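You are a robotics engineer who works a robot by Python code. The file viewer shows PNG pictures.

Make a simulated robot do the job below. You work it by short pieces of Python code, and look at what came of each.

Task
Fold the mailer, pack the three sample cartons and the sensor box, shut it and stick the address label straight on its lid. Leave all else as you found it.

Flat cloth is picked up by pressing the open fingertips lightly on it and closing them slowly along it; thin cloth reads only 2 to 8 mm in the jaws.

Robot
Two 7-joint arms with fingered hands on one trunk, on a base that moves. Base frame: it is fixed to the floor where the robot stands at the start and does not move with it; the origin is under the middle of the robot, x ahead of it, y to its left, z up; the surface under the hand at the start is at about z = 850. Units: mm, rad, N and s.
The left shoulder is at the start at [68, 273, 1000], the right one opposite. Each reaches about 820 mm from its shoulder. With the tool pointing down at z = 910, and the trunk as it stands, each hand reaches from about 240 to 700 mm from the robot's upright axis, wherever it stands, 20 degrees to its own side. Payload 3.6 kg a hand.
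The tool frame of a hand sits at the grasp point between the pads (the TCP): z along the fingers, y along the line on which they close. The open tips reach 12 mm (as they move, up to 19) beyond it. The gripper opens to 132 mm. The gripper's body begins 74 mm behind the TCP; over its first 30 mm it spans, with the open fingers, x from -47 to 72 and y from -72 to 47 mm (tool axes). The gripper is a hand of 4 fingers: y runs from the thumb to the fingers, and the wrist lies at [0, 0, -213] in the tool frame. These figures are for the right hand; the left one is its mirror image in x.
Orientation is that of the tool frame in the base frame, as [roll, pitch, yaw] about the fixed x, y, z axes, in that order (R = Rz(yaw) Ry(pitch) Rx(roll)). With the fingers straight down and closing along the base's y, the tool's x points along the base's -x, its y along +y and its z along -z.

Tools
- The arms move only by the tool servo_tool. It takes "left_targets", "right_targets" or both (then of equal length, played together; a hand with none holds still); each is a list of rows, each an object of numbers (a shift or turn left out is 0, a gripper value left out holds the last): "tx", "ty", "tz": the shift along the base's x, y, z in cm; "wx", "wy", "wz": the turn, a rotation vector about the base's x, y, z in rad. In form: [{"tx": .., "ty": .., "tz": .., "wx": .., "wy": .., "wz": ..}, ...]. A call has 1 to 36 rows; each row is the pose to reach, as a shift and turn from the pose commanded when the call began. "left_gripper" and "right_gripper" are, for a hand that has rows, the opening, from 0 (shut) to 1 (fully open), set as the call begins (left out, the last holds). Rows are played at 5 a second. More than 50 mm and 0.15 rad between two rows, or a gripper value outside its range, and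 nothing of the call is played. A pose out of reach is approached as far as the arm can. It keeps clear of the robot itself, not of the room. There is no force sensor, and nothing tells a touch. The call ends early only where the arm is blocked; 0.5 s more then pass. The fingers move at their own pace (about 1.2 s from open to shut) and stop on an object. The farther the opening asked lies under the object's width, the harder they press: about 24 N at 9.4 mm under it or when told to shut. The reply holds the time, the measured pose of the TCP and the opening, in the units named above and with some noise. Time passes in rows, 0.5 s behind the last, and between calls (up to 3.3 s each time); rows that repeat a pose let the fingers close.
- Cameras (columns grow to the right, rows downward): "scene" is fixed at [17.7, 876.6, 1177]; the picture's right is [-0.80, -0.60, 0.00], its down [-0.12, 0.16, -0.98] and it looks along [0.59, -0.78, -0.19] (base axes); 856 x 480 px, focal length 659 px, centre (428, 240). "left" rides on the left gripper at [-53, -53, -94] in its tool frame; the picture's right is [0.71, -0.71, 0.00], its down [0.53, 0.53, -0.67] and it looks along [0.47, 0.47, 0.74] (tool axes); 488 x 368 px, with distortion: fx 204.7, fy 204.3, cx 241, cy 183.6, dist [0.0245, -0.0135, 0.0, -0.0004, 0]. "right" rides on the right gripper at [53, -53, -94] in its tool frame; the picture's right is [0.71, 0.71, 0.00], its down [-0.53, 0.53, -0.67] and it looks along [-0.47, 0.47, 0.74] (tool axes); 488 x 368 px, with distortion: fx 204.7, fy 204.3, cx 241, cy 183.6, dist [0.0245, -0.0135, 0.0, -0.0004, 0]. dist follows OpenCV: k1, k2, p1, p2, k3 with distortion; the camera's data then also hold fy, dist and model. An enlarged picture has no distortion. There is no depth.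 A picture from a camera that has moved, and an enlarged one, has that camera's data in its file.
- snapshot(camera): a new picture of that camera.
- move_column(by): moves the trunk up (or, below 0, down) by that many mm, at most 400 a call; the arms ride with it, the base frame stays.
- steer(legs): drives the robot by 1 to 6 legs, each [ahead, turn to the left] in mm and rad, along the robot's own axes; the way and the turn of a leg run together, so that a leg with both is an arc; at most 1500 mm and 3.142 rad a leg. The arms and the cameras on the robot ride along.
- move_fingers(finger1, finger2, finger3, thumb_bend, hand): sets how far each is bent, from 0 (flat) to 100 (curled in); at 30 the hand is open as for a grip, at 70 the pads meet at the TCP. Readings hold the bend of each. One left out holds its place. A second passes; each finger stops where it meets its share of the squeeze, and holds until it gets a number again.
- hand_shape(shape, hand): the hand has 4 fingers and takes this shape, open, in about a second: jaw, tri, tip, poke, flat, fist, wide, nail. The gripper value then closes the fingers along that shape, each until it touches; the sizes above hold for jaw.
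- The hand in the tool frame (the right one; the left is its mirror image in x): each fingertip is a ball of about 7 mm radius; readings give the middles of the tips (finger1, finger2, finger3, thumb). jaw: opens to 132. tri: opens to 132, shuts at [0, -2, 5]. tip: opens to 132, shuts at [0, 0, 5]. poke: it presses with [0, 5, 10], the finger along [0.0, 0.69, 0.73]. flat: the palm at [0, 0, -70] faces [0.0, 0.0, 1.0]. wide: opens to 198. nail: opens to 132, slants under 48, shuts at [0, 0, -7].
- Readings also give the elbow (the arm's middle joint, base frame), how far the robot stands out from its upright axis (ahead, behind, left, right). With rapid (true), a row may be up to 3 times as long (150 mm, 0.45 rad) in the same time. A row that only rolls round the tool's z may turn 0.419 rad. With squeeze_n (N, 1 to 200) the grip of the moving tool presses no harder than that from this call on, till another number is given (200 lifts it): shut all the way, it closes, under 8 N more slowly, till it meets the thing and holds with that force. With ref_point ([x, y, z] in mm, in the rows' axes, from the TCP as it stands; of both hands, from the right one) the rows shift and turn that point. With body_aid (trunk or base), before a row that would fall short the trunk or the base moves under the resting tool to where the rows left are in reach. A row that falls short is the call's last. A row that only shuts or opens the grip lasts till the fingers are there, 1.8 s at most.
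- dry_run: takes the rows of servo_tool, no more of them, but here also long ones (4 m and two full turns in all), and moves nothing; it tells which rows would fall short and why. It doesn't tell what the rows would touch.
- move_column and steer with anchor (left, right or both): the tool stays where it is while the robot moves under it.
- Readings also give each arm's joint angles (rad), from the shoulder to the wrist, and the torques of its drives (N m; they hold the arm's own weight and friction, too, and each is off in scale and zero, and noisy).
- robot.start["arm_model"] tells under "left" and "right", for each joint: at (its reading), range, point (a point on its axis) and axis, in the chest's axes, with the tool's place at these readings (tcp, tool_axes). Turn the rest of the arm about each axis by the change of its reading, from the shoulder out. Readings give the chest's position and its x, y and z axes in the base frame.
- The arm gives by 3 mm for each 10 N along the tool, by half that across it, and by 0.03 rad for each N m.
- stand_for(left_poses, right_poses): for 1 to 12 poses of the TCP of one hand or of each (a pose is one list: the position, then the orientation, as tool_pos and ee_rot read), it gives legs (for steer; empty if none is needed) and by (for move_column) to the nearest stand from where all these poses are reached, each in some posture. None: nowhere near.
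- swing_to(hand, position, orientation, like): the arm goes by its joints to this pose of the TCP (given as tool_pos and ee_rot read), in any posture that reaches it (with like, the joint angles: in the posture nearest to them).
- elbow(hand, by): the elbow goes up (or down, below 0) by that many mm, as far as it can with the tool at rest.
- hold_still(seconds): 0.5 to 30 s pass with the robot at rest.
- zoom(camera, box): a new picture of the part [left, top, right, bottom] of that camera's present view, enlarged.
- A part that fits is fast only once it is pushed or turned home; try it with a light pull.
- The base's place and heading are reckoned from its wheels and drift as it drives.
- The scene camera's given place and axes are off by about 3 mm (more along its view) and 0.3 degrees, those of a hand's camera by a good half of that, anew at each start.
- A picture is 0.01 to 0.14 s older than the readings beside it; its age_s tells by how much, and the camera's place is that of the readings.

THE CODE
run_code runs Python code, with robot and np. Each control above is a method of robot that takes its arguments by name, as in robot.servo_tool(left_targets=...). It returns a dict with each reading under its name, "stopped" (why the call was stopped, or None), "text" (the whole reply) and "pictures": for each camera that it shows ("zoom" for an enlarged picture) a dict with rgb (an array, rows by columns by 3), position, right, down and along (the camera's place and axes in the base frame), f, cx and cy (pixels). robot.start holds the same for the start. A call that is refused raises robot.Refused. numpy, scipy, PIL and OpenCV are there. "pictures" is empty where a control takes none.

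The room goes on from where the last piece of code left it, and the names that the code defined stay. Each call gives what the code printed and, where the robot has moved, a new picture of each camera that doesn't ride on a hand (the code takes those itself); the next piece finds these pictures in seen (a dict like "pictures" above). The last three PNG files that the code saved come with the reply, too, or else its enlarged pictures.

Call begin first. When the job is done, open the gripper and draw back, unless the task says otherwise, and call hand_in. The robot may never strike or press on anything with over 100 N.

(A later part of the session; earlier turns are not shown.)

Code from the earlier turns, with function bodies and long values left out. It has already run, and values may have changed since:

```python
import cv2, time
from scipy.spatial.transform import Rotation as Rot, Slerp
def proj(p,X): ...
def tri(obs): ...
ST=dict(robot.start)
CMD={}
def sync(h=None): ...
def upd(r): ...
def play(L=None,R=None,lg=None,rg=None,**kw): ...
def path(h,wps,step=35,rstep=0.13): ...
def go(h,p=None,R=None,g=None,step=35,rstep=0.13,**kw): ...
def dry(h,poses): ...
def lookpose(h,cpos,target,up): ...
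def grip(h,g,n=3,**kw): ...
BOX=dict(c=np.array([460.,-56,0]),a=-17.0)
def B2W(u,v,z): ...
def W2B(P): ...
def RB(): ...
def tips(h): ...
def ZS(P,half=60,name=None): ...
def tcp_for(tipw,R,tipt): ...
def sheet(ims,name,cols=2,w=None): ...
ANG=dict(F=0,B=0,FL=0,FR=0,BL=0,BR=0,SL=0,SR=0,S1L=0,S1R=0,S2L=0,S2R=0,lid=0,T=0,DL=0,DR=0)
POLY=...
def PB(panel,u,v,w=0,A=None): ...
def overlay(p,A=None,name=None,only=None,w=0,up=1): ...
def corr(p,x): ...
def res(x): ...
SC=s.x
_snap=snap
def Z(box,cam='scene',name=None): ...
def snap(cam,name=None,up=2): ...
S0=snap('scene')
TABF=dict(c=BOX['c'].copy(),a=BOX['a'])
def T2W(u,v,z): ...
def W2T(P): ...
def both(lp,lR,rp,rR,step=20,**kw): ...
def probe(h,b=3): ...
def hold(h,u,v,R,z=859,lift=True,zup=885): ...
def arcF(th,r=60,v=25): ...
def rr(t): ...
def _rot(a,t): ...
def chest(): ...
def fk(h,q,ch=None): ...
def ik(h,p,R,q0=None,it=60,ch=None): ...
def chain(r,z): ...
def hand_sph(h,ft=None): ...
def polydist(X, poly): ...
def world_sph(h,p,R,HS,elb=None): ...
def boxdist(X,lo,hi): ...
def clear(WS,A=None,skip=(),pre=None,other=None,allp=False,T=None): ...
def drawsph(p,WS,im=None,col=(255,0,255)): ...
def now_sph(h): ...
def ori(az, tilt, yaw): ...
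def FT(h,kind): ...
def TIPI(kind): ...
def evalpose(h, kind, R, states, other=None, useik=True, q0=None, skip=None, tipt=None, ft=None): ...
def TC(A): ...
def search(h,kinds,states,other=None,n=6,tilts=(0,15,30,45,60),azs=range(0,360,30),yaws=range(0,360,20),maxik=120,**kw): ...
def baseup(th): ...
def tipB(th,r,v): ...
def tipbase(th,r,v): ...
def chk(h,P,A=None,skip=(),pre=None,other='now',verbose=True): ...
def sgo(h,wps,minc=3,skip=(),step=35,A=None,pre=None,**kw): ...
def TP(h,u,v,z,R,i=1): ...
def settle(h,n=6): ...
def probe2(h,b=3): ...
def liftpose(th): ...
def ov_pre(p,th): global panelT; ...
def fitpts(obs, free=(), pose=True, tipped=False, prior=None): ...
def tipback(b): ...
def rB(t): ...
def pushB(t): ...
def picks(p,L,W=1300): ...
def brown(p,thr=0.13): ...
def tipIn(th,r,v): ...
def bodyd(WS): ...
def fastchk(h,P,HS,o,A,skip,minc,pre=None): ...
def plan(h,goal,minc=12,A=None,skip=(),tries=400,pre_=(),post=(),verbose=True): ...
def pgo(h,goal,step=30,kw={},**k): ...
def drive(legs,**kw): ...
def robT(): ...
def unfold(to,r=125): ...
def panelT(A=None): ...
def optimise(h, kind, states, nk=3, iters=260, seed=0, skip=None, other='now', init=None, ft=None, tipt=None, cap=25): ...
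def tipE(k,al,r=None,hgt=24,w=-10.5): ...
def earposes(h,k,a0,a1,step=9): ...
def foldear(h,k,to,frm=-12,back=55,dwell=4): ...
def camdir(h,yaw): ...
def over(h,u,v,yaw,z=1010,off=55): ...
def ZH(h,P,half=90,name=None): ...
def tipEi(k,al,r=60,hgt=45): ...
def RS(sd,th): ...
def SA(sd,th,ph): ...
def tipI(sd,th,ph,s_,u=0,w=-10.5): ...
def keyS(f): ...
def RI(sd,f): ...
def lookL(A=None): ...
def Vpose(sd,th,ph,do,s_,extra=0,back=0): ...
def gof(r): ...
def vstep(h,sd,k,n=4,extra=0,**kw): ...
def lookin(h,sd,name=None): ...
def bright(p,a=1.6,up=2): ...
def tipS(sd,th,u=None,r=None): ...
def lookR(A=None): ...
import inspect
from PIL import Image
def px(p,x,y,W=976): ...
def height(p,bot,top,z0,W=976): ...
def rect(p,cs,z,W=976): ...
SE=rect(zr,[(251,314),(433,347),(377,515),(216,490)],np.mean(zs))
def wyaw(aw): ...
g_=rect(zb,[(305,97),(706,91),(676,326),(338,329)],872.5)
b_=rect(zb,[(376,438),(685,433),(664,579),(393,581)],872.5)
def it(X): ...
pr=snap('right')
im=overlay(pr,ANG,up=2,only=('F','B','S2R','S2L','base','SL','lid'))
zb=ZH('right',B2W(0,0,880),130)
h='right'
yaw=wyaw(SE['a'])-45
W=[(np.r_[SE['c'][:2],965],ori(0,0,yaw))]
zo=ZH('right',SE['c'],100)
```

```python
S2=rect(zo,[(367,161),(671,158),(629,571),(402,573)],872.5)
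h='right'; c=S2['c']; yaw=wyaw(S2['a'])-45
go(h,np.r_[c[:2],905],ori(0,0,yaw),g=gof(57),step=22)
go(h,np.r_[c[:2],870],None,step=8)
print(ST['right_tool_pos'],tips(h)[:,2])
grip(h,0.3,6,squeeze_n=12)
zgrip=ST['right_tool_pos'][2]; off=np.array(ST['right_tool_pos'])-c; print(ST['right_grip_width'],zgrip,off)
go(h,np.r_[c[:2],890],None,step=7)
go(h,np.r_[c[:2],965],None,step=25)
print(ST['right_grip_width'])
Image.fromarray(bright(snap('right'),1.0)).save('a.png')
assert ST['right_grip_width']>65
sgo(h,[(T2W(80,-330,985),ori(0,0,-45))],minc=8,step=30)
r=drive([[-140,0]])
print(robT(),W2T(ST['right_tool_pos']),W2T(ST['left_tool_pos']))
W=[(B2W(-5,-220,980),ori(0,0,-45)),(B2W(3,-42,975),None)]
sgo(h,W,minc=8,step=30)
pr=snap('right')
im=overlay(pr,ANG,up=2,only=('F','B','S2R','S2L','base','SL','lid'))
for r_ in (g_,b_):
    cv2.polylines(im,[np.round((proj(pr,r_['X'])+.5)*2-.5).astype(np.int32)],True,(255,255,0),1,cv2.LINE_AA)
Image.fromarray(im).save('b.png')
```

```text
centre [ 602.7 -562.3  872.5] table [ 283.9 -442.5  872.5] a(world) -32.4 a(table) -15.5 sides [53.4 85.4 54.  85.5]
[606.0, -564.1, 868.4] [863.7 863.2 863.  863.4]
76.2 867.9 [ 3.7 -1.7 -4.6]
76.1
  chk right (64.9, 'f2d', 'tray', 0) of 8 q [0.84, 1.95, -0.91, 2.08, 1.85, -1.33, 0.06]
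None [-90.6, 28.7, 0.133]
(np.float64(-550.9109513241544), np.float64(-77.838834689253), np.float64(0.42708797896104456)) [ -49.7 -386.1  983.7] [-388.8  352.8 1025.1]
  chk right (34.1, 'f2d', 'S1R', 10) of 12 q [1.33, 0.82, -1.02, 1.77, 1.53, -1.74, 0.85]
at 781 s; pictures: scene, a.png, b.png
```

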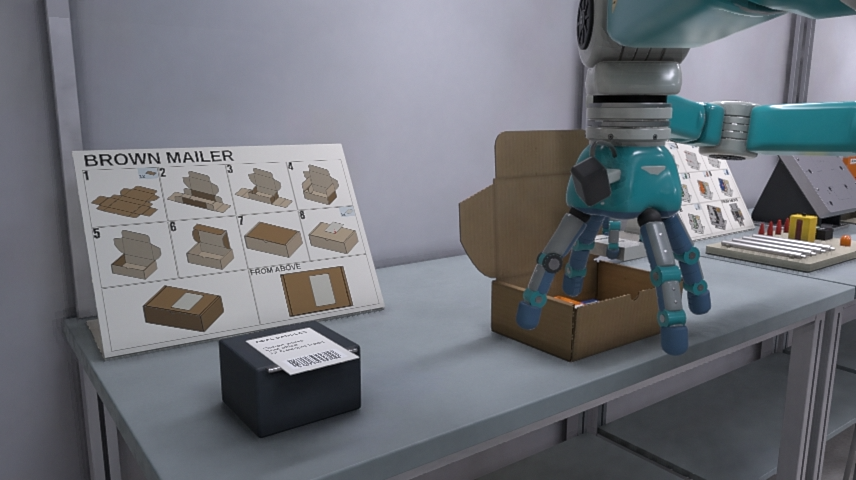

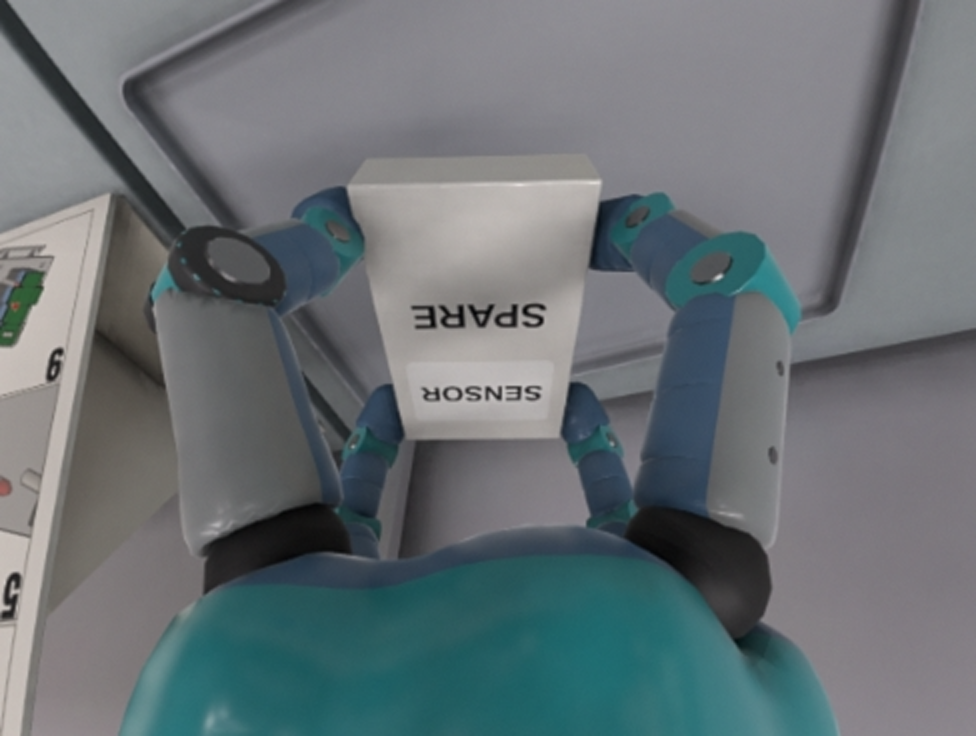

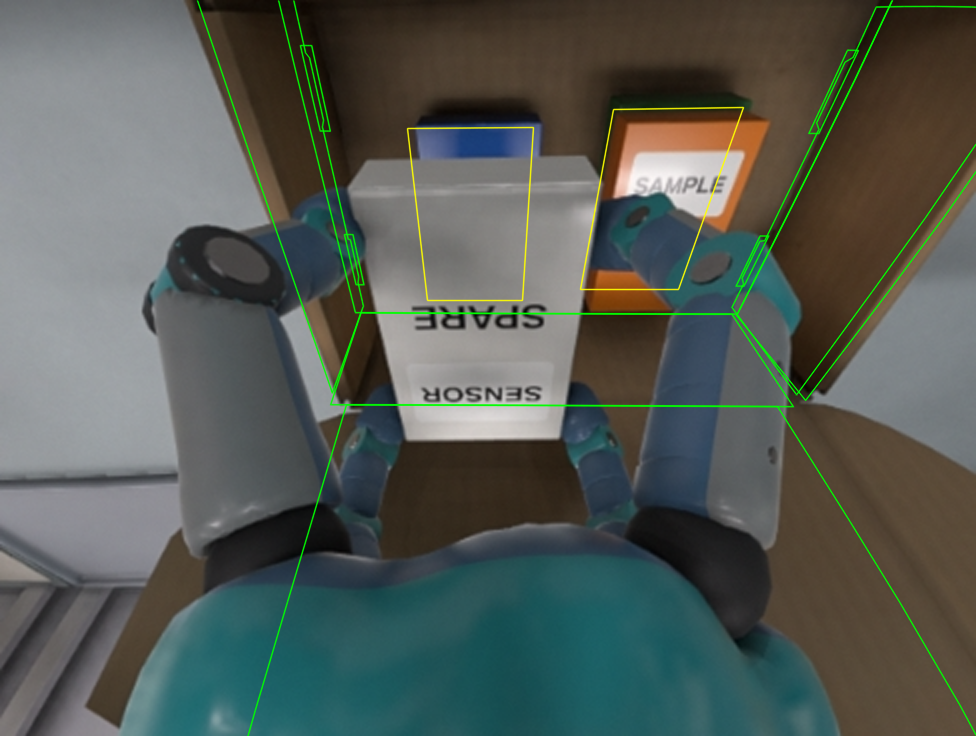

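```python
h='right'
sgo(h,[(B2W(13.5,-41,903),ori(0,0,-44.5))],minc=2,step=22)
go(h,B2W(13.5,-41,887),None,step=6)
print(W2B(ST['right_tool_pos']))
grip(h,gof(53),5)
print(ST['right_grip_width'])
go(h,B2W(13.5,-41,920),None,step=12)
go(h,B2W(-20,-10,1010),None,step=30)
grip(h,1.0,3,squeeze_n=200)
zb=snap('right')
Image.fromarray(overlay(zb,ANG,up=2,only=('F','B','S2R','S2L','base'))).save('b.png')
```

```text
chk right (20.4, 'f2p', 'lid', 3) of 4 q [1.24, 0.79, -1.1, 1.73, 1.41, -1.63, 0.8]
[ 15.8 -40.6 887.8]
92.2
at 789 s; pictures: scene, b.png
```

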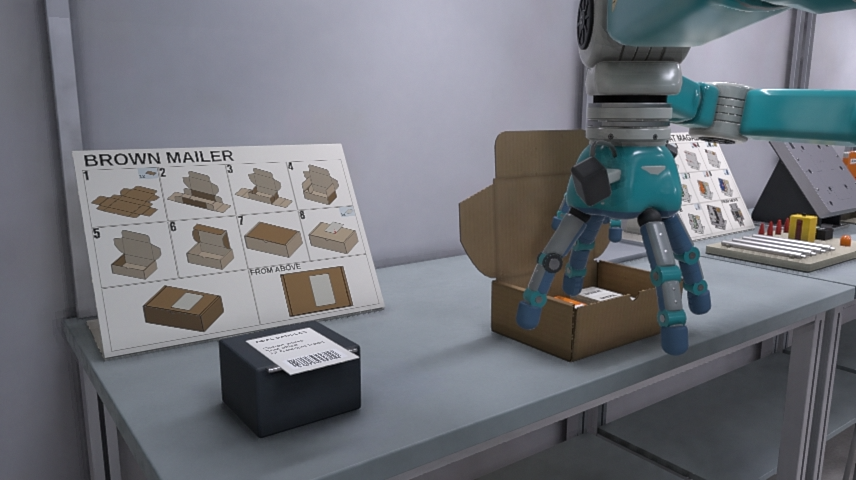

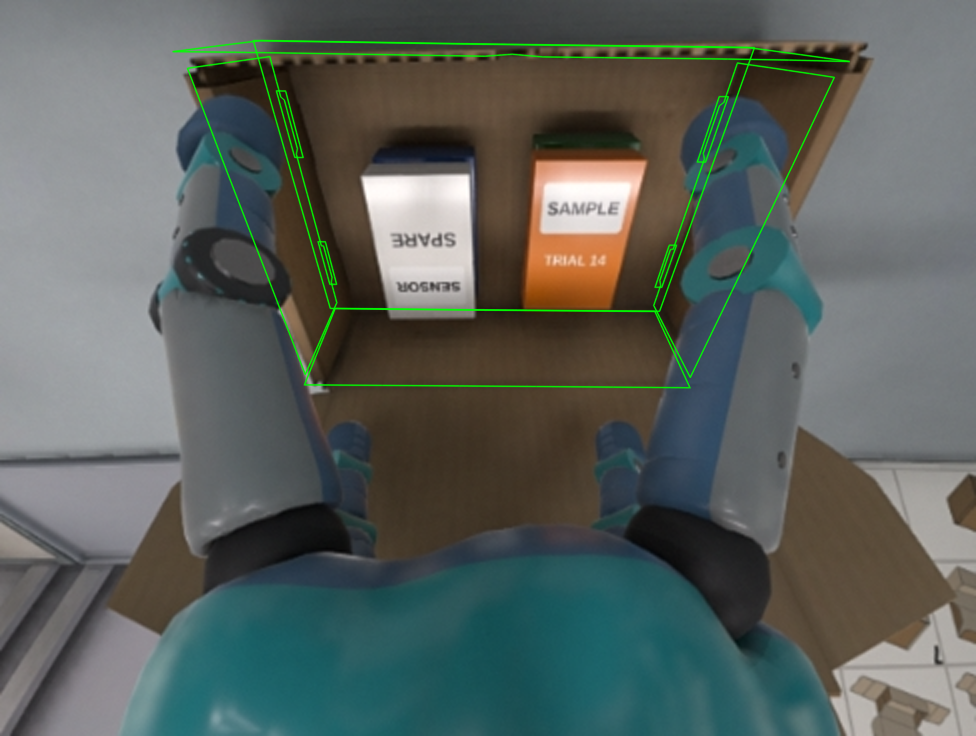

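```python
h='right'
sgo(h,[(B2W(-15,-220,1020),ori(0,0,-20)),(T2W(-60,-390,1020),ori(0,0,0))],minc=8,step=35)
r=upd(robot.move_column(by=110)); print(r['stopped']); sync()
drive([[140,0]]); print(robT())
drive([[0,-0.45]]); print(robT())
e=np.radians(BOX['a']-TABF['a'])-robT()[2]
if abs(e)>0.025: drive([[0,e]]); print(robT())
drive([[-(robT()[0]+560),0]]); print(robT())
print(W2T(ST['left_tool_pos']),W2T(ST['right_tool_pos']),ST['chest position'])
```

```text
chk right (35.5, 'f2d', 'DR', 3) of 13 q [0.85, 2.02, -0.85, 2.09, 1.93, -1.39, -0.75]
None
None [53.8, 50.9, 0.144]
(np.float64(-419.14553995585777), np.float64(-14.735139338318405), np.float64(0.43808797896104457))
None [59.7, 63.3, -0.298]
(np.float64(-417.09319732505907), np.float64(-1.157293790301381), np.float64(-0.003912021038955438))
None [-76.4, 107.1, -0.294]
(np.float64(-560.0461823525804), np.float64(1.3113235800598773), np.float64(8.797896104456582e-05))
[-233.2  320.3 1133.3] [-248.7 -493.8 1129.1] [-74.8, 102.4, 1253.3]
at 800 s; pictures: scene
```

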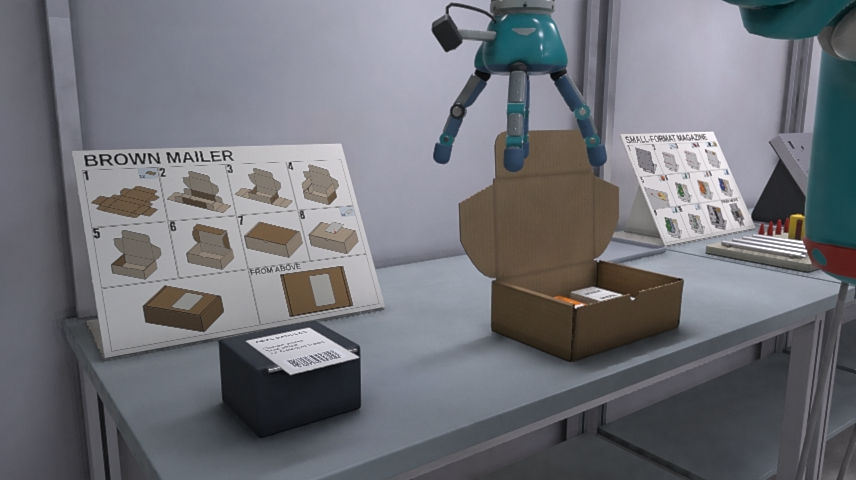

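```python
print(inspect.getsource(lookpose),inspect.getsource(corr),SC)
gl=(B2W(-70,170,1090),ori(180,35,225)); gr=(B2W(-70,-170,1090),ori(180,35,-45))
pgo('left',gl,minc=10); pgo('right',gr,minc=10)
pl=snap('left'); pr=snap('right')
sheet([overlay(pl,ANG,up=2),overlay(pr,ANG,up=2)],'a.png',2,800)
```

```text
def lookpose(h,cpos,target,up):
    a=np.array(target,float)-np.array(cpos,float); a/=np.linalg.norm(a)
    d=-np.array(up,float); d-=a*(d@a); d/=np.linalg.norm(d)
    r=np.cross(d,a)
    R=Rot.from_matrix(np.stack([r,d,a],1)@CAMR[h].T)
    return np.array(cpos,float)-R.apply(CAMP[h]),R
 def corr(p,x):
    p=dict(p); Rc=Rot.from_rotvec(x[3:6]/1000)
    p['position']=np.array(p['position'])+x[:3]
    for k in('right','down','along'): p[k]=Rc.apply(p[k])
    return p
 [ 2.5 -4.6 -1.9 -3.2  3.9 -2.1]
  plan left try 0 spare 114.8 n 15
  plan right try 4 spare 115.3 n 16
at 806 s; pictures: scene, a.png
```

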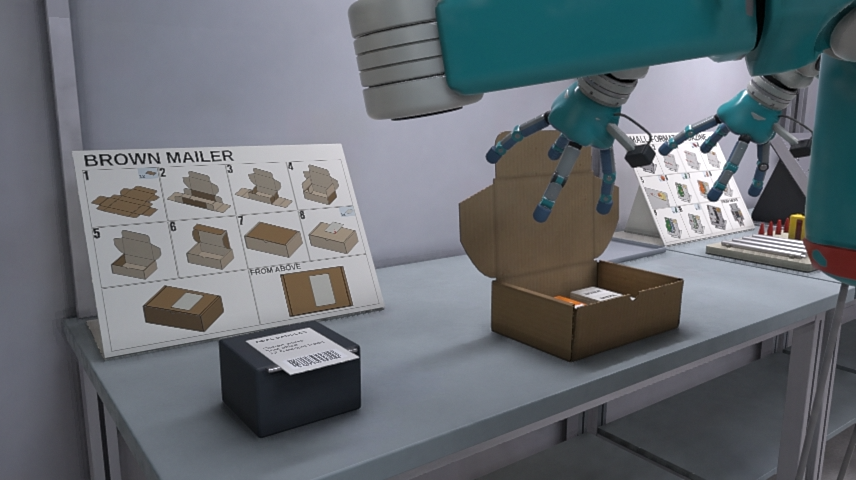

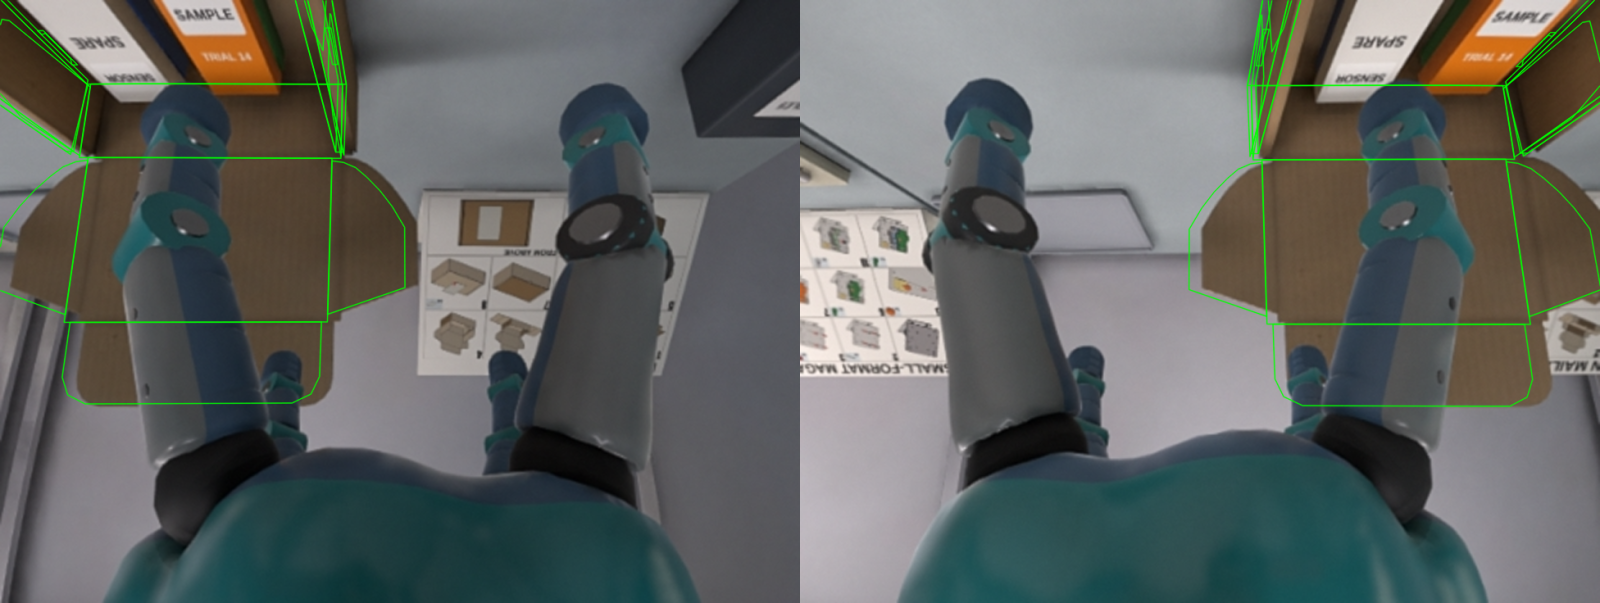

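```python
zl=Z([0,20,290,20+290*368/488],'left'); zr=Z([198,20,488,20+290*368/488],'right')
for p,n in ((zl,'a.png'),(zr,'b.png')):
    Image.fromarray(cv2.resize(cv2.convertScaleAbs(p['rgb'],alpha=1.4),(1300,int(1300*368/488)),interpolation=cv2.INTER_CUBIC)).save(n)
print(POLY['DL'])
```

```text
[(153.5, 109.5), (155, 120), (160, 131), (169, 141), (182, 153), (197, 164), (216.5, 175), (270.5, 175), (293.5, 109.5)]
at 806 s; pictures: a.png, b.png
```

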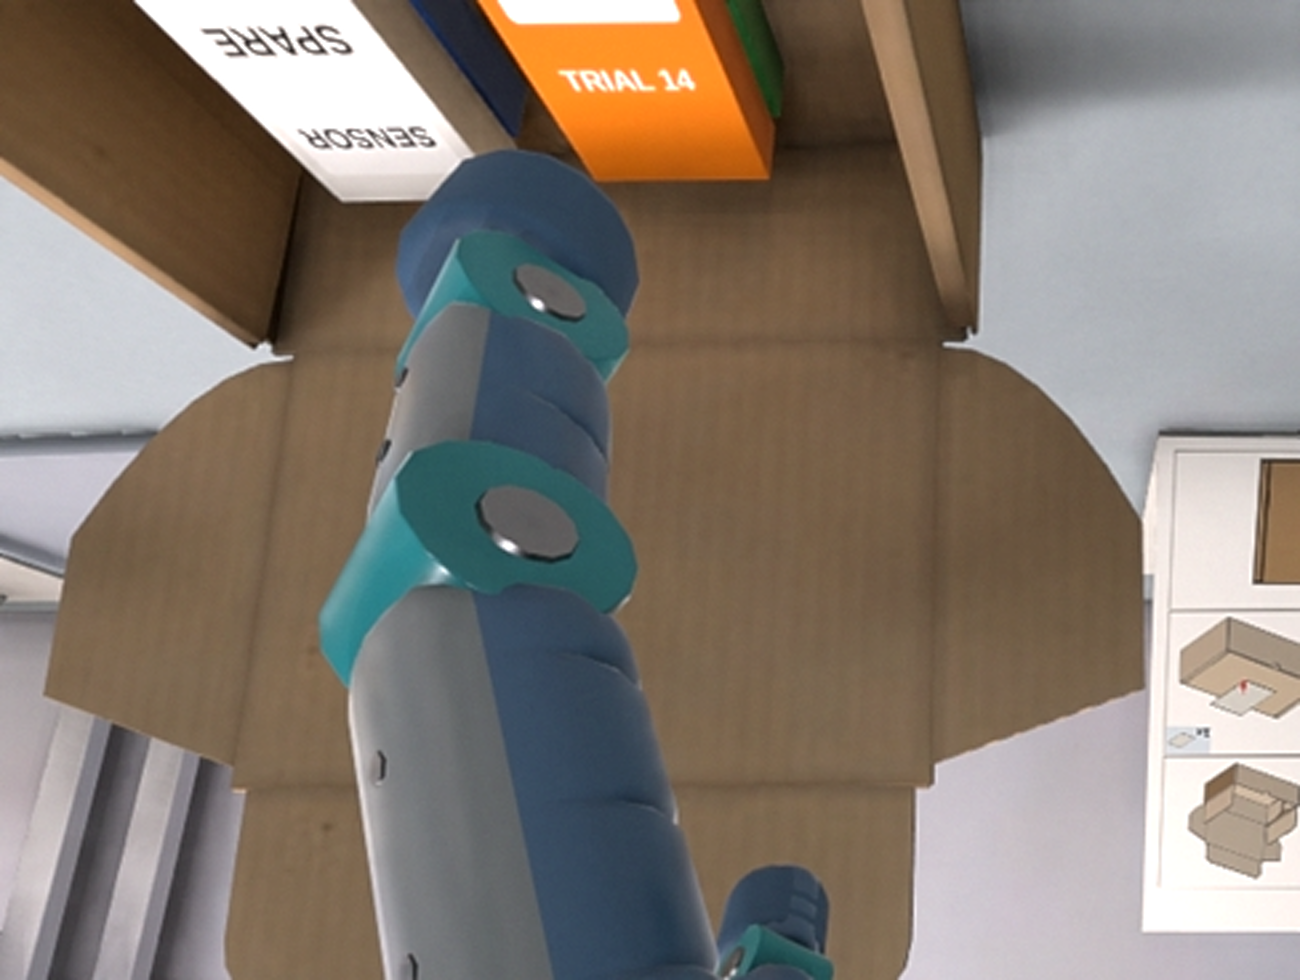

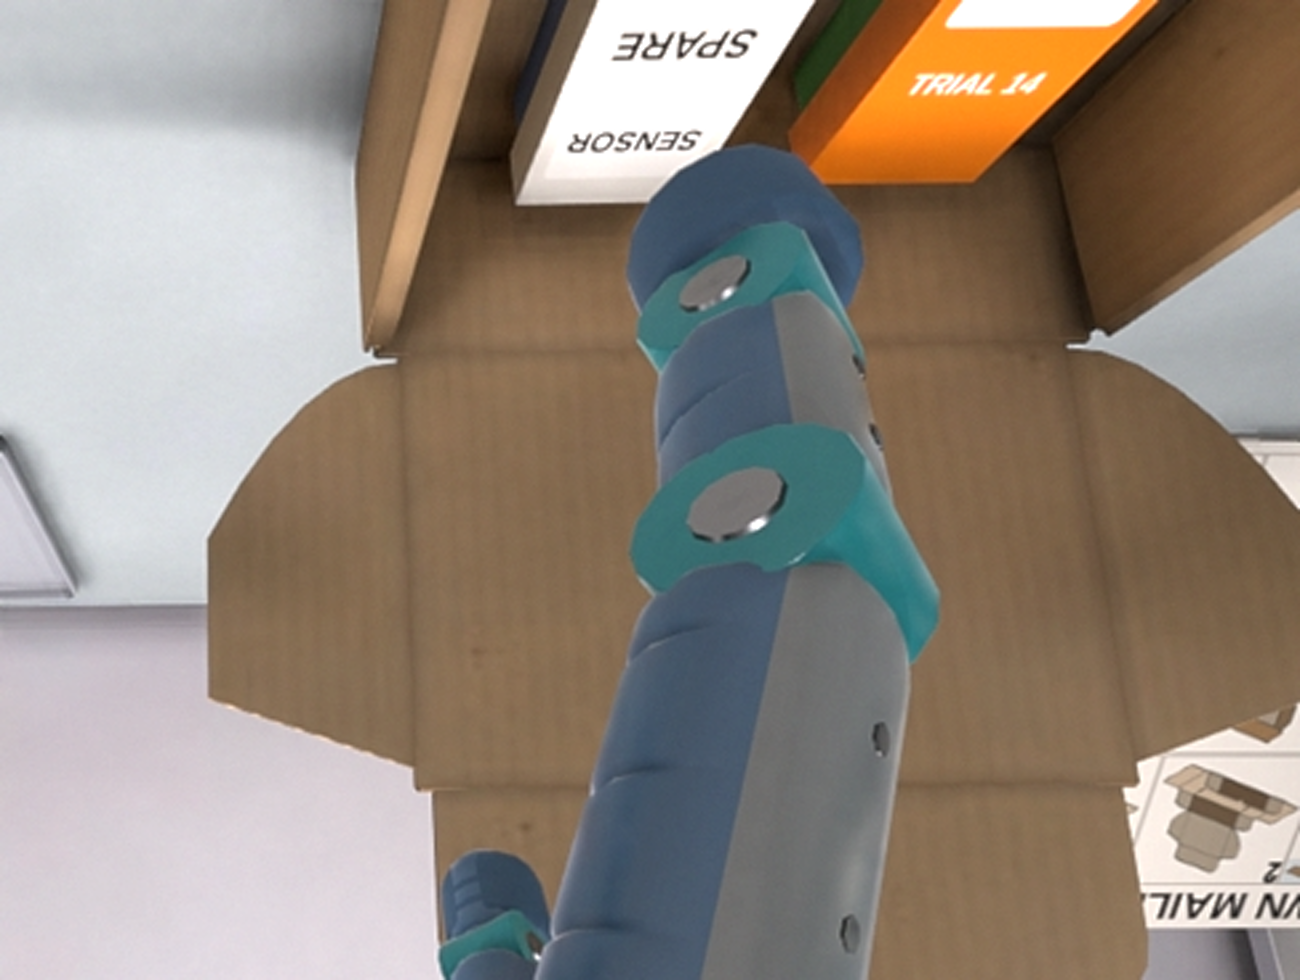

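```python
PL={'lidL':(933,785),'lidR':(232,792),'DRtip':(44,696),'DRtip2':(70,541),'rootL':(943,344),'rootR':(293,357),'DLtip':(1144,688),'DLtip2':(1141,520),'or':(769,179),'se':(340,202)}
PR={'lidL':(1138,786),'lidR':(415,790),'DRtip':(209,696),'DRtip2':(207,541),'rootL':(1067,347),'rootR':(398,361),'or':(975,182),'se':(516,206)}
for k in PR:
    X,e=tri([(zl,*px(zl,*PL[k],1300)),(zr,*px(zr,*PR[k],1300))]); print(k,W2B(X).round(1),np.round(e,1))
M={'lidL':('lid',300,109.5,1),'lidR':('lid',300,-109.5,1),'DRtip':('DR',270.5,-175,0),'DLtip':('DL',270.5,175,0),'rootL':('lid',153,110,0),'rootR':('lid',153,-110,0)}
obs=picks(zl,[(*M[k],*PL[k]) for k in M])+picks(zr,[(*M[k],*PR[k]) for k in M if k in PR])
BOX0=dict(c=BOX['c'].copy(),a=BOX['a'])
fitpts(obs,free=('lid',))
sheet([overlay(pl,ANG,up=2),overlay(pr,ANG,up=2)],'a.png',2,800)
```

```text
lidL [  89.7  121.5 1072. ] [0.8 0.8]
lidR [  96.2  -98.9 1072.5] [1.2 1.2]
DRtip [  94.1 -163.3 1042.2] [0.9 0.9]
DRtip2 [  90.2 -163.8  990.7] [0.9 0.9]
rootL [ 78.8 121.2 926.1] [0.7 0.7]
rootR [ 85.2 -99.1 926.5] [0.3 0.3]
or [ 47.8  71.3 891.4] [0.7 0.7]
se [ 56.1 -66.6 892. ] [0.4 0.4]
box [-72.5  14.8] a -16.06 {'lid': -0.8} res mm [-0.9, 2.7, -1.0, 1.8, -0.5, 3.3, 0.1, 2.9, -0.7, 0.6, -2.8, 0.3, 1.0, 4.4, 1.4, 4.1, -0.2, 5.0, 2.5, 2.0, 1.0, 1.0]
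at 806 s; pictures: a.png
```

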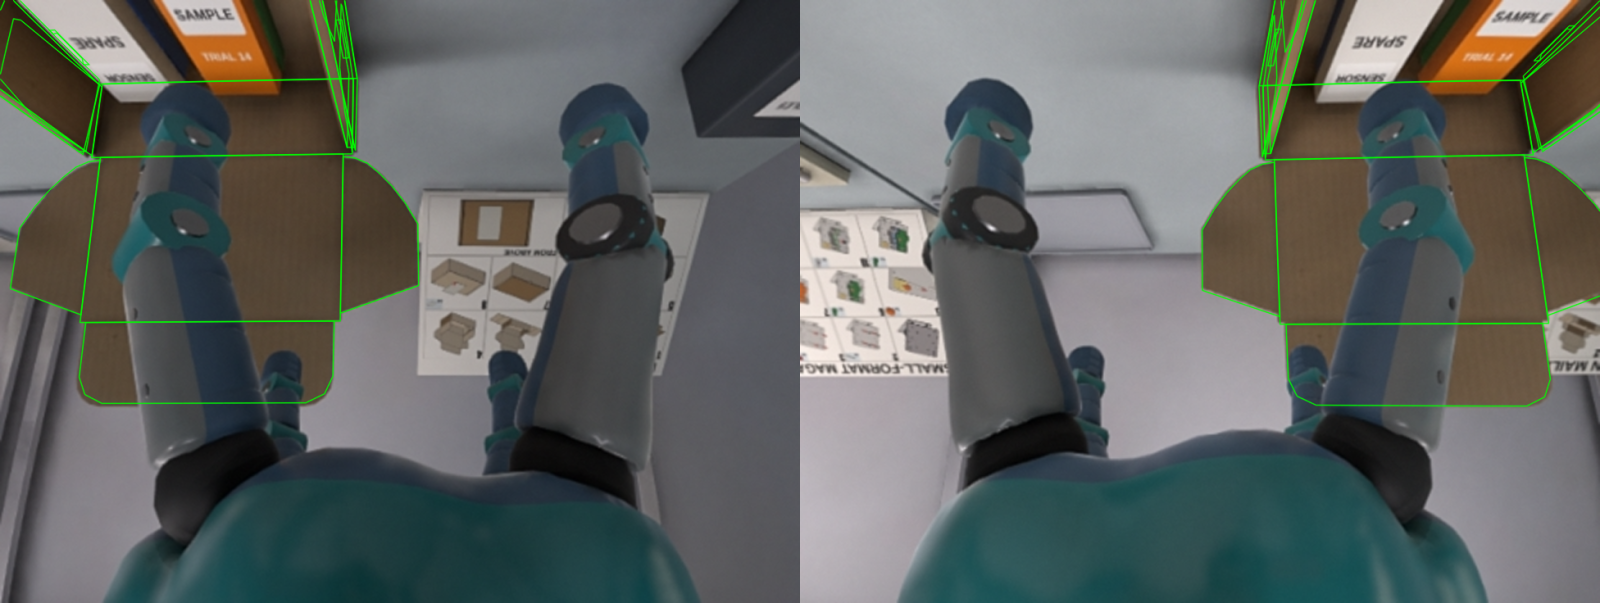

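```python
BOX['c']=BOX0['c'].copy(); BOX['a']=BOX0['a']
Hc=B2W(82.6,11.1,0); BOX['a']=BOX0['a']+1.65
a=np.radians(BOX['a']); BOX['c']=Hc-82.35*np.array([np.cos(a),np.sin(a),0]); ANG['lid']=0.2
print(W2T(BOX['c']),BOX)
def toolR(h,z,c):
    z=np.array(z,float); z/=np.linalg.norm(z); c=np.array(c,float); c-=z*(c@z); c/=np.linalg.norm(c); m=np.cross(z,c)
    x,y=((c+m),(m-c)) if h=='right' else ((m-c),-(c+m))
    return RB()*Rot.from_matrix(np.stack([x/np.sqrt(2),y/np.sqrt(2),z],1))
def Dpose(sd,D,lid,s=100,d=47,tilt=14,back=0,w=0):
    sg=1 if sd=='L' else -1; h='left' if sg>0 else 'right'; A={'D'+sd:D,'lid':lid}
    T=panelT(A)['D'+sd]; eu=T[:3,0]; ev=sg*T[:3,1]; t=np.radians(tilt)
    R=toolR(h,-(eu*np.cos(t)+ev*np.sin(t)),ev)
    return tcp_for(B2W(*PB('D'+sd,151+s,sg*(109.5+d),w,A)),R,[0,0,5+back]),R
def ftr(h,r): 
    m=1 if h=='right' else -1
    return [[m*r,0,5],[0,r,5],[-m*r,0,5],[0,-r,5]]
def test2(seq,r,skip=(('f','DL'),('f','DR')),**kw):
    q={'left':None,'right':None}
    for D,lid in seq:
        A=dict(ANG); A.update(DL=D,DR=D,lid=lid); WS={}; out=[]
        for sd,h in (('L','left'),('R','right')):
            p,R=Dpose(sd,D,lid,**kw); q[h],e,PP=ik(h,p,R,q[h],it=150); WS[h]=world_sph(h,p,R,hand_sph(h,ftr(h,r)),PP[3]); out.append('e%.3f q%s'%(e,np.round(q[h],1).tolist()))
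        c=clear(WS['left'],A,skip,other=WS['right'],allp=True)[:3]
        print(D,lid,W2B(Dpose('L',D,lid,**kw)[0]).round(0),[(round(float(x[0]),1),str(x[1]),x[2]) for x in c],out[0],out[1][:6])
test2([(0,0),(30,0),(60,0),(90,0),(100,0),(100,20),(100,40),(100,50),(100,55)],12)
print()
test2([(0,0),(92,50),(92,55)],26)
```

```text
[-69.2  14.6   0. ] {'c': array([397.3, -22.5,   0. ]), 'a': np.float64(-15.931418726998336)}
0 0 [  91.  158. 1032.] [(26.5, 'f2m', 'lid'), (27.1, 'palm', 'T'), (47.7, 'palm', 'DL')] e0.002 q[1.4, 0.6, -1.1, 1.0, 1.7, -1.5, -1.7] e0.000
30 0 [  66.  151. 1034.] [(27.2, 'palm', 'T'), (27.3, 'f2m', 'lid'), (47.7, 'palm', 'DL')] e0.000 q[1.3, 0.8, -1.2, 1.3, 1.6, -1.4, -1.0] e0.001
60 0 [  49.  134. 1035.] [(26.0, 'palm', 'T'), (28.0, 'f2m', 'lid'), (47.7, 'palm', 'DL')] e0.000 q[1.4, 0.8, -1.2, 1.5, 1.5, -1.4, -0.3] e0.000
90 0 [  42.  110. 1036.] [(21.4, 'f1p', 'lid'), (22.0, 'f1p', 'T'), (47.7, 'palm', 'DL')] e0.000 q[1.4, 0.7, -1.3, 1.5, 1.4, -1.5, 0.3] e0.000
100 0 [  43.  101. 1036.] [(16.3, 'f1p', 'lid'), (17.0, 'f1p', 'T'), (47.7, 'palm', 'DL')] e0.000 q[1.4, 0.6, -1.3, 1.4, 1.4, -1.5, 0.5] e0.000
100 20 [   9.  101. 1016.] [(16.3, 'f1p', 'lid'), (17.0, 'f1p', 'T'), (47.7, 'palm', 'DL')] e0.000 q[1.4, 0.7, -1.4, 1.9, 0.9, -1.4, 0.9] e0.000
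100 40 [-17. 101. 985.] [(16.3, 'f1p', 'lid'), (17.0, 'f1p', 'T'), (35.5, 'f3m', 'S1L')] e0.000 q[1.3, 0.7, -1.6, 2.1, 0.4, -1.6, 1.3] e0.000
100 50 [-26. 101. 967.] [(14.2, 'f3m', 'S1L'), (15.8, 'f3m', 'S2L'), (16.3, 'f1p', 'lid')] e0.000 q[1.2, 0.6, -1.7, 2.1, 0.1, -1.7, 1.4] e0.001
100 55 [-29. 101. 957.] [(3.2, 'f3m', 'S1L'), (4.9, 'f3m', 'S2L'), (6.0, 'f3m', 'SL')] e0.000 q[1.2, 0.6, -1.8, 2.1, -0.0, -1.7, 1.4] e0.000

0 0 [  91.  158. 1032.] [(24.7, 'f2d', 'lid'), (27.1, 'palm', 'T'), (47.7, 'palm', 'DL')] e0.002 q[1.4, 0.6, -1.1, 1.0, 1.7, -1.5, -1.7] e0.000
92 50 [-26. 108. 966.] [(10.1, 'f3d', 'S1L'), (11.3, 'f3d', 'SL'), (13.7, 'f1p', 'lid')] e0.000 q[0.0, -0.1, -0.5, 2.1, -0.6, -1.2, -0.3] e0.000
92 55 [-29. 108. 957.] [(0.7, 'f3d', 'S1L'), (1.5, 'f3d', 'SL'), (5.5, 'f0p', 'F')] e0.000 q[-0.1, -0.1, -0.5, 2.0, -0.6, -1.0, -0.3] e0.000
at 806 s; pictures: none, as the robot has not moved
```

```python
DK=dict(s=108,d=44)
test2([(0,0),(60,0),(100,0),(100,50),(100,55),(100,58)],12,tilt=12,**DK)
play(L=[CMD['left']]*2,R=[CMD['right']]*2,lg=gof(28),rg=gof(28))
grip('left',gof(28),3)
for sd,h in (('L','left'),('R','right')):
    pgo(h,Dpose(sd,0,0.2,tilt=12,back=50,**DK),minc=12)
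pl=snap('left'); pr=snap('right')
sheet([overlay(pl,ANG,up=2,only=('DL','lid','T','B','SL')),overlay(pr,ANG,up=2,only=('DR','lid','T','B','SR'))],'a.png',2,800)
pz=ZS(B2W(0,0,990),190)
Image.fromarray(cv2.resize(cv2.convertScaleAbs(pz['rgb'],alpha=1.4),None,fx=1300/856,fy=1300/856,interpolation=cv2.INTER_CUBIC)).save('b.png')
for h in ('left','right'): print(W2B(ST[h+'_tool_pos'])-W2B(CMD[h][0]),ST[h+'_joint angles'])
```

```text
0 0 [  91.  155. 1040.] [(22.2, 'palm', 'T'), (23.4, 'f2m', 'lid'), (52.8, 'palm', 'DL')] e0.001 q[1.4, 0.6, -1.1, 1.0, 1.7, -1.5, -1.7] e0.000
60 0 [  52.  132. 1043.] [(21.2, 'palm', 'T'), (24.9, 'f2m', 'lid'), (52.8, 'palm', 'DL')] e0.000 q[1.4, 0.7, -1.2, 1.4, 1.5, -1.4, -0.3] e0.000
100 0 [  47.  102. 1043.] [(11.9, 'f1p', 'T'), (11.9, 'f1p', 'lid'), (52.8, 'palm', 'DL')] e0.002 q[1.4, 0.6, -1.2, 1.4, 1.4, -1.5, 0.5] e0.001
100 50 [-29. 102. 975.] [(11.9, 'f1p', 'T'), (11.9, 'f1p', 'lid'), (22.6, 'f3m', 'S1L')] e0.000 q[0.6, 0.5, -1.0, 2.1, -0.2, -1.6, 0.6] e0.000
100 55 [-33. 102. 965.] [(11.2, 'f3m', 'S1L'), (11.9, 'f1p', 'T'), (11.9, 'f1p', 'lid')] e0.000 q[0.5, 0.5, -1.1, 2.1, -0.4, -1.6, 0.7] e0.000
100 58 [-35. 102. 959.] [(4.3, 'f3m', 'S1L'), (6.0, 'f3m', 'S2L'), (6.7, 'f3m', 'SL')] e0.000 q[0.5, 0.5, -1.1, 2.1, -0.5, -1.6, 0.7] e0.000
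  plan left try 0 spare 14.4 n 15
  plan right try 0 spare 15.8 n 15
[-1.6 -3.3  0.6] [1.395, 0.632, -1.007, 0.983, 1.604, -1.651, -1.709]
[-1.2  0.5 -0.6] [1.442, 0.513, -1.018, 0.852, 1.588, -1.646, -1.758]
at 817 s; pictures: scene, a.png, b.png
```

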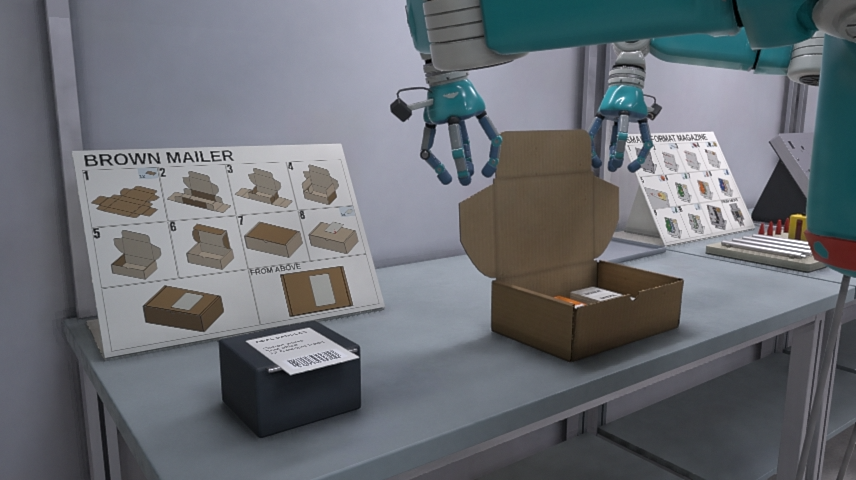

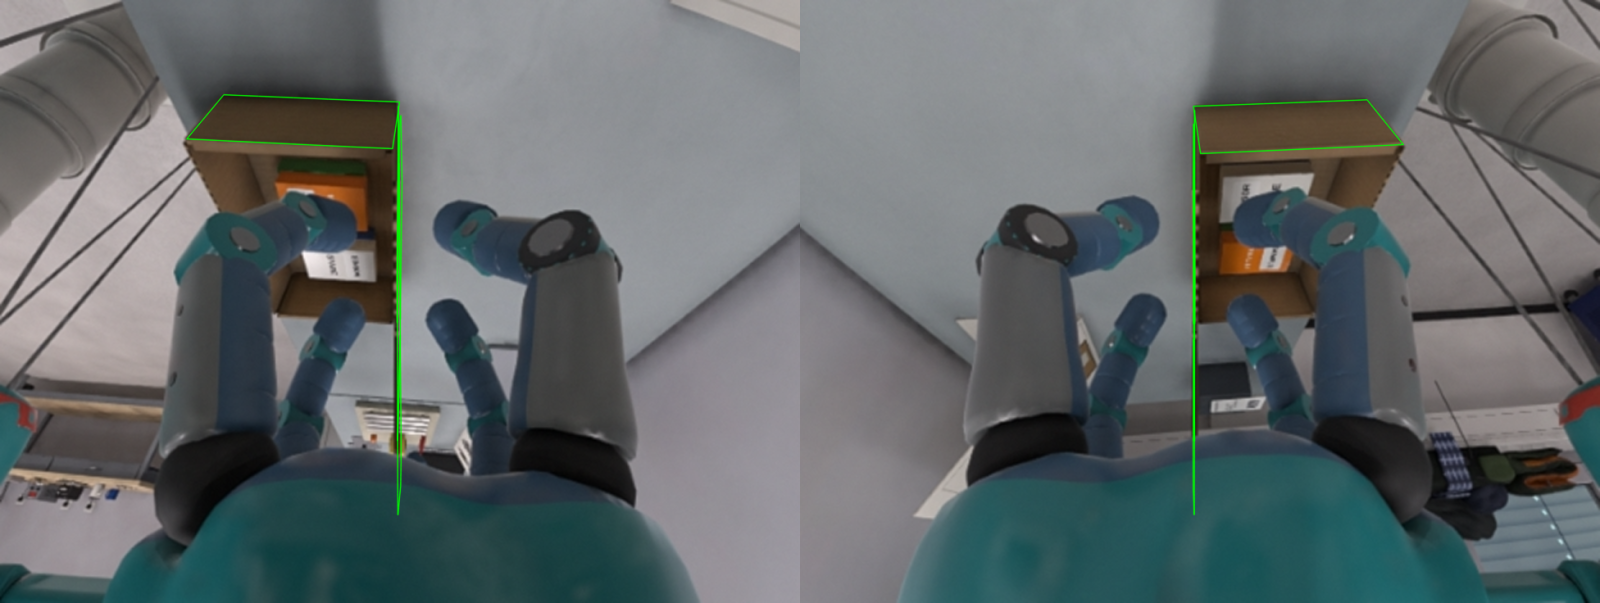

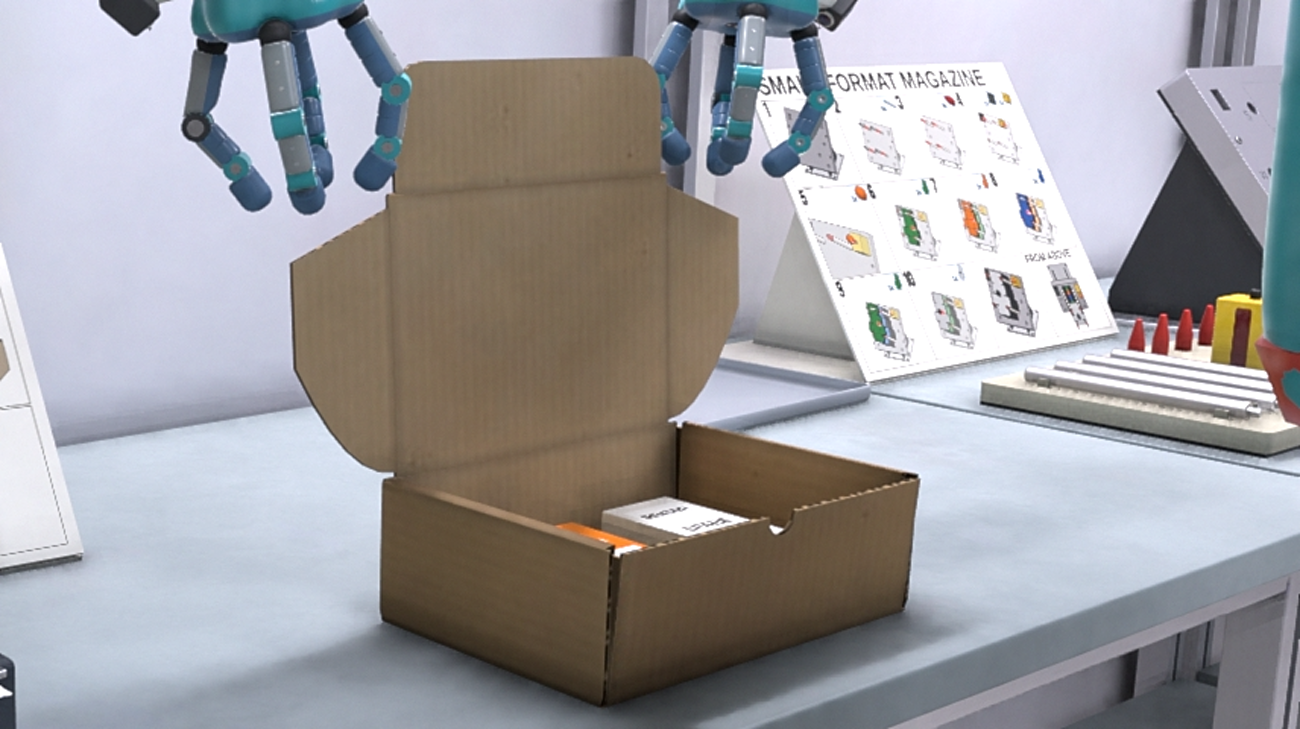

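```python
BOXO=dict(c=BOX['c'].copy(),a=BOX['a'])
obs=picks(pz,[('lid',300,109.5,0,388,195),('lid',300,-109.5,0,666,173),('DL',270.5,175,0,292,264),('DR',270.5,-175,0,738,217),('lid',153,110,0,394,473),('lid',153,-110,0,669,418),('base',76.5,122.5,-1.5,383,620),('base',-77,-122,-1.5,904,609),('base',-77,121.5,-1.5,605,706)])
fitpts(obs); BOXS=dict(c=BOX['c'].copy(),a=BOX['a']); print(BOXS,BOX0)
BOX['c']=BOXO['c'].copy(); BOX['a']=BOXO['a']
print(S0['position'],_snap('scene')['position'])
```

```text
box [-67.6   4.6] a -16.86 {} res mm [0.5, 0.1, -0.0, 0.5, 0.6, -1.2, -0.8, -0.1, 0.7, -0.3, -0.7, 0.8, -0.6, -0.3, 1.2, 0.0, -1.0, 0.5]
{'c': array([395.9, -32.5,   0. ]), 'a': np.float64(-16.856227264687682)} {'c': array([394.4, -30.7,   0. ]), 'a': np.float64(-17.581418726998336)}
[  20.2  872.  1175.1] [  17.7  876.6 1177. ]
at 817 s; pictures: none, as the robot has not moved
```

```python
def redrift(S,O):
    global SC,S0
    da=O['a']-S['a']; Rd=Rot.from_euler('z',da,degrees=True); raw=np.array([17.7,876.6,1177.])
    f=lambda X: O['c']+Rd.apply(np.array(X,float)-S['c'])
    SC=np.r_[f(raw+SC[:3])-raw,(Rd*Rot.from_rotvec(SC[3:6]/1000)).as_rotvec()*1000]
    c=np.array(TABF['c'],float); c3=f([c[0],c[1],0]); TABF['c']=c3[:len(c)]; TABF['a']+=da
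    S0=snap('scene'); print(SC,TABF)
redrift(BOXS,BOXO)
def two(seq,n=1,**kw):
    L=[];R=[]
    for k in seq:
        k=dict(k); D=k.pop('D'); lid=k.pop('lid')
        L+= [Dpose('L',D,lid,**k)]*n; R+=[Dpose('R',D,lid,**k)]*n
    return play(L=L,R=R,**kw)
def st2():
    for h in ('left','right'): print(h,'w',ST[h+'_grip_width'],'err',(W2B(ST[h+'_tool_pos'])-W2B(CMD[h][0])).round(1),'ft',np.round(np.array(ST[h+'_fingertips'])[:,:2].sum(1),0),'q',np.round(ST[h+'_joint angles'],1))
two([dict(D=0,lid=.2,tilt=12,back=b,**DK) for b in (38,26,16,8,0,0)])
st2()
two([dict(D=0,lid=.2,tilt=12,**DK)],n=5,lg=0.0,rg=0.0)
st2()
overlay(ZS(B2W(0,0,990),190),ANG,'a.png',only=('F','B','SR','SL','lid','T','DL','DR'),up=1.5)
```

```text
[-10.7  -0.7  -1.9  -3.2   3.9  14. ] {'c': array([461. , -45.4,   0. ]), 'a': np.float64(-15.925191462310655)}
left w 42.4 err [-0.6 -1.9  0.4] ft [-28.  27.  28. -27.] q [ 1.3  0.6 -1.   1.   1.6 -1.6 -1.7]
right w 41.7 err [ 0.3  2.1 -1.2] ft [ 27.  29. -28. -27.] q [ 1.4  0.5 -1.   0.8  1.5 -1.6 -1.8]
left w 6.3 err [-0.6 -2.1 -0.1] ft [-8.  7.  8. -7.] q [ 1.3  0.6 -1.   1.   1.6 -1.6 -1.7]
right w 2.5 err [-0.   2.2 -1.6] ft [ 6.  8. -7. -8.] q [ 1.4  0.5 -1.   0.8  1.5 -1.6 -1.8]
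at 821 s; pictures: scene, a.png
```

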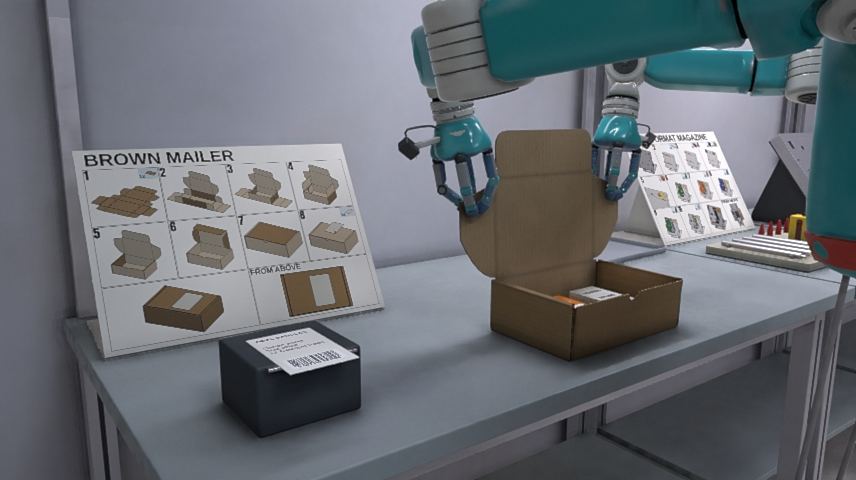

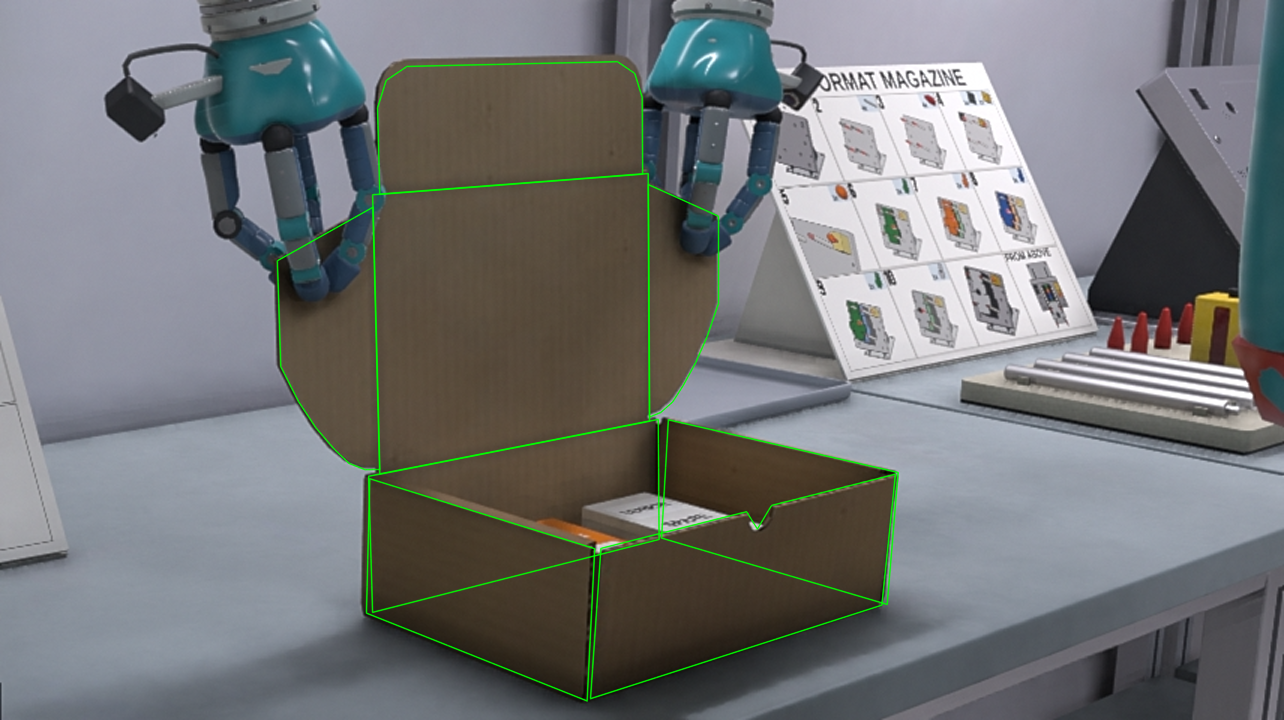

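```python
two([dict(D=D,lid=.2,tilt=12,**DK) for D in range(4,46,4)]+[dict(D=45,lid=.2,tilt=12,**DK)])
st2(); ANG.update(DL=45,DR=45)
overlay(ZS(B2W(0,0,990),190),ANG,'a.png',only=('F','B','SR','SL','lid','T','DL','DR'),up=1.5)
pl=snap('left'); pr=snap('right')
sheet([overlay(pl,ANG,up=2,only=('DL','lid','T','B','SL')),overlay(pr,ANG,up=2,only=('DR','lid','T','B','SR'))],'b.png',2,800)
```

```text
left w 5.9 err [-1.7 -1.4  0.1] ft [-8.  7.  7. -7.] q [ 1.3  0.7 -1.   1.4  1.4 -1.5 -0.6]
right w 2.5 err [-1.5 -0.6 -1.4] ft [ 6.  8. -7. -8.] q [ 1.3  0.6 -1.1  1.3  1.4 -1.5 -0.7]
at 824 s; pictures: scene, a.png, b.png
```

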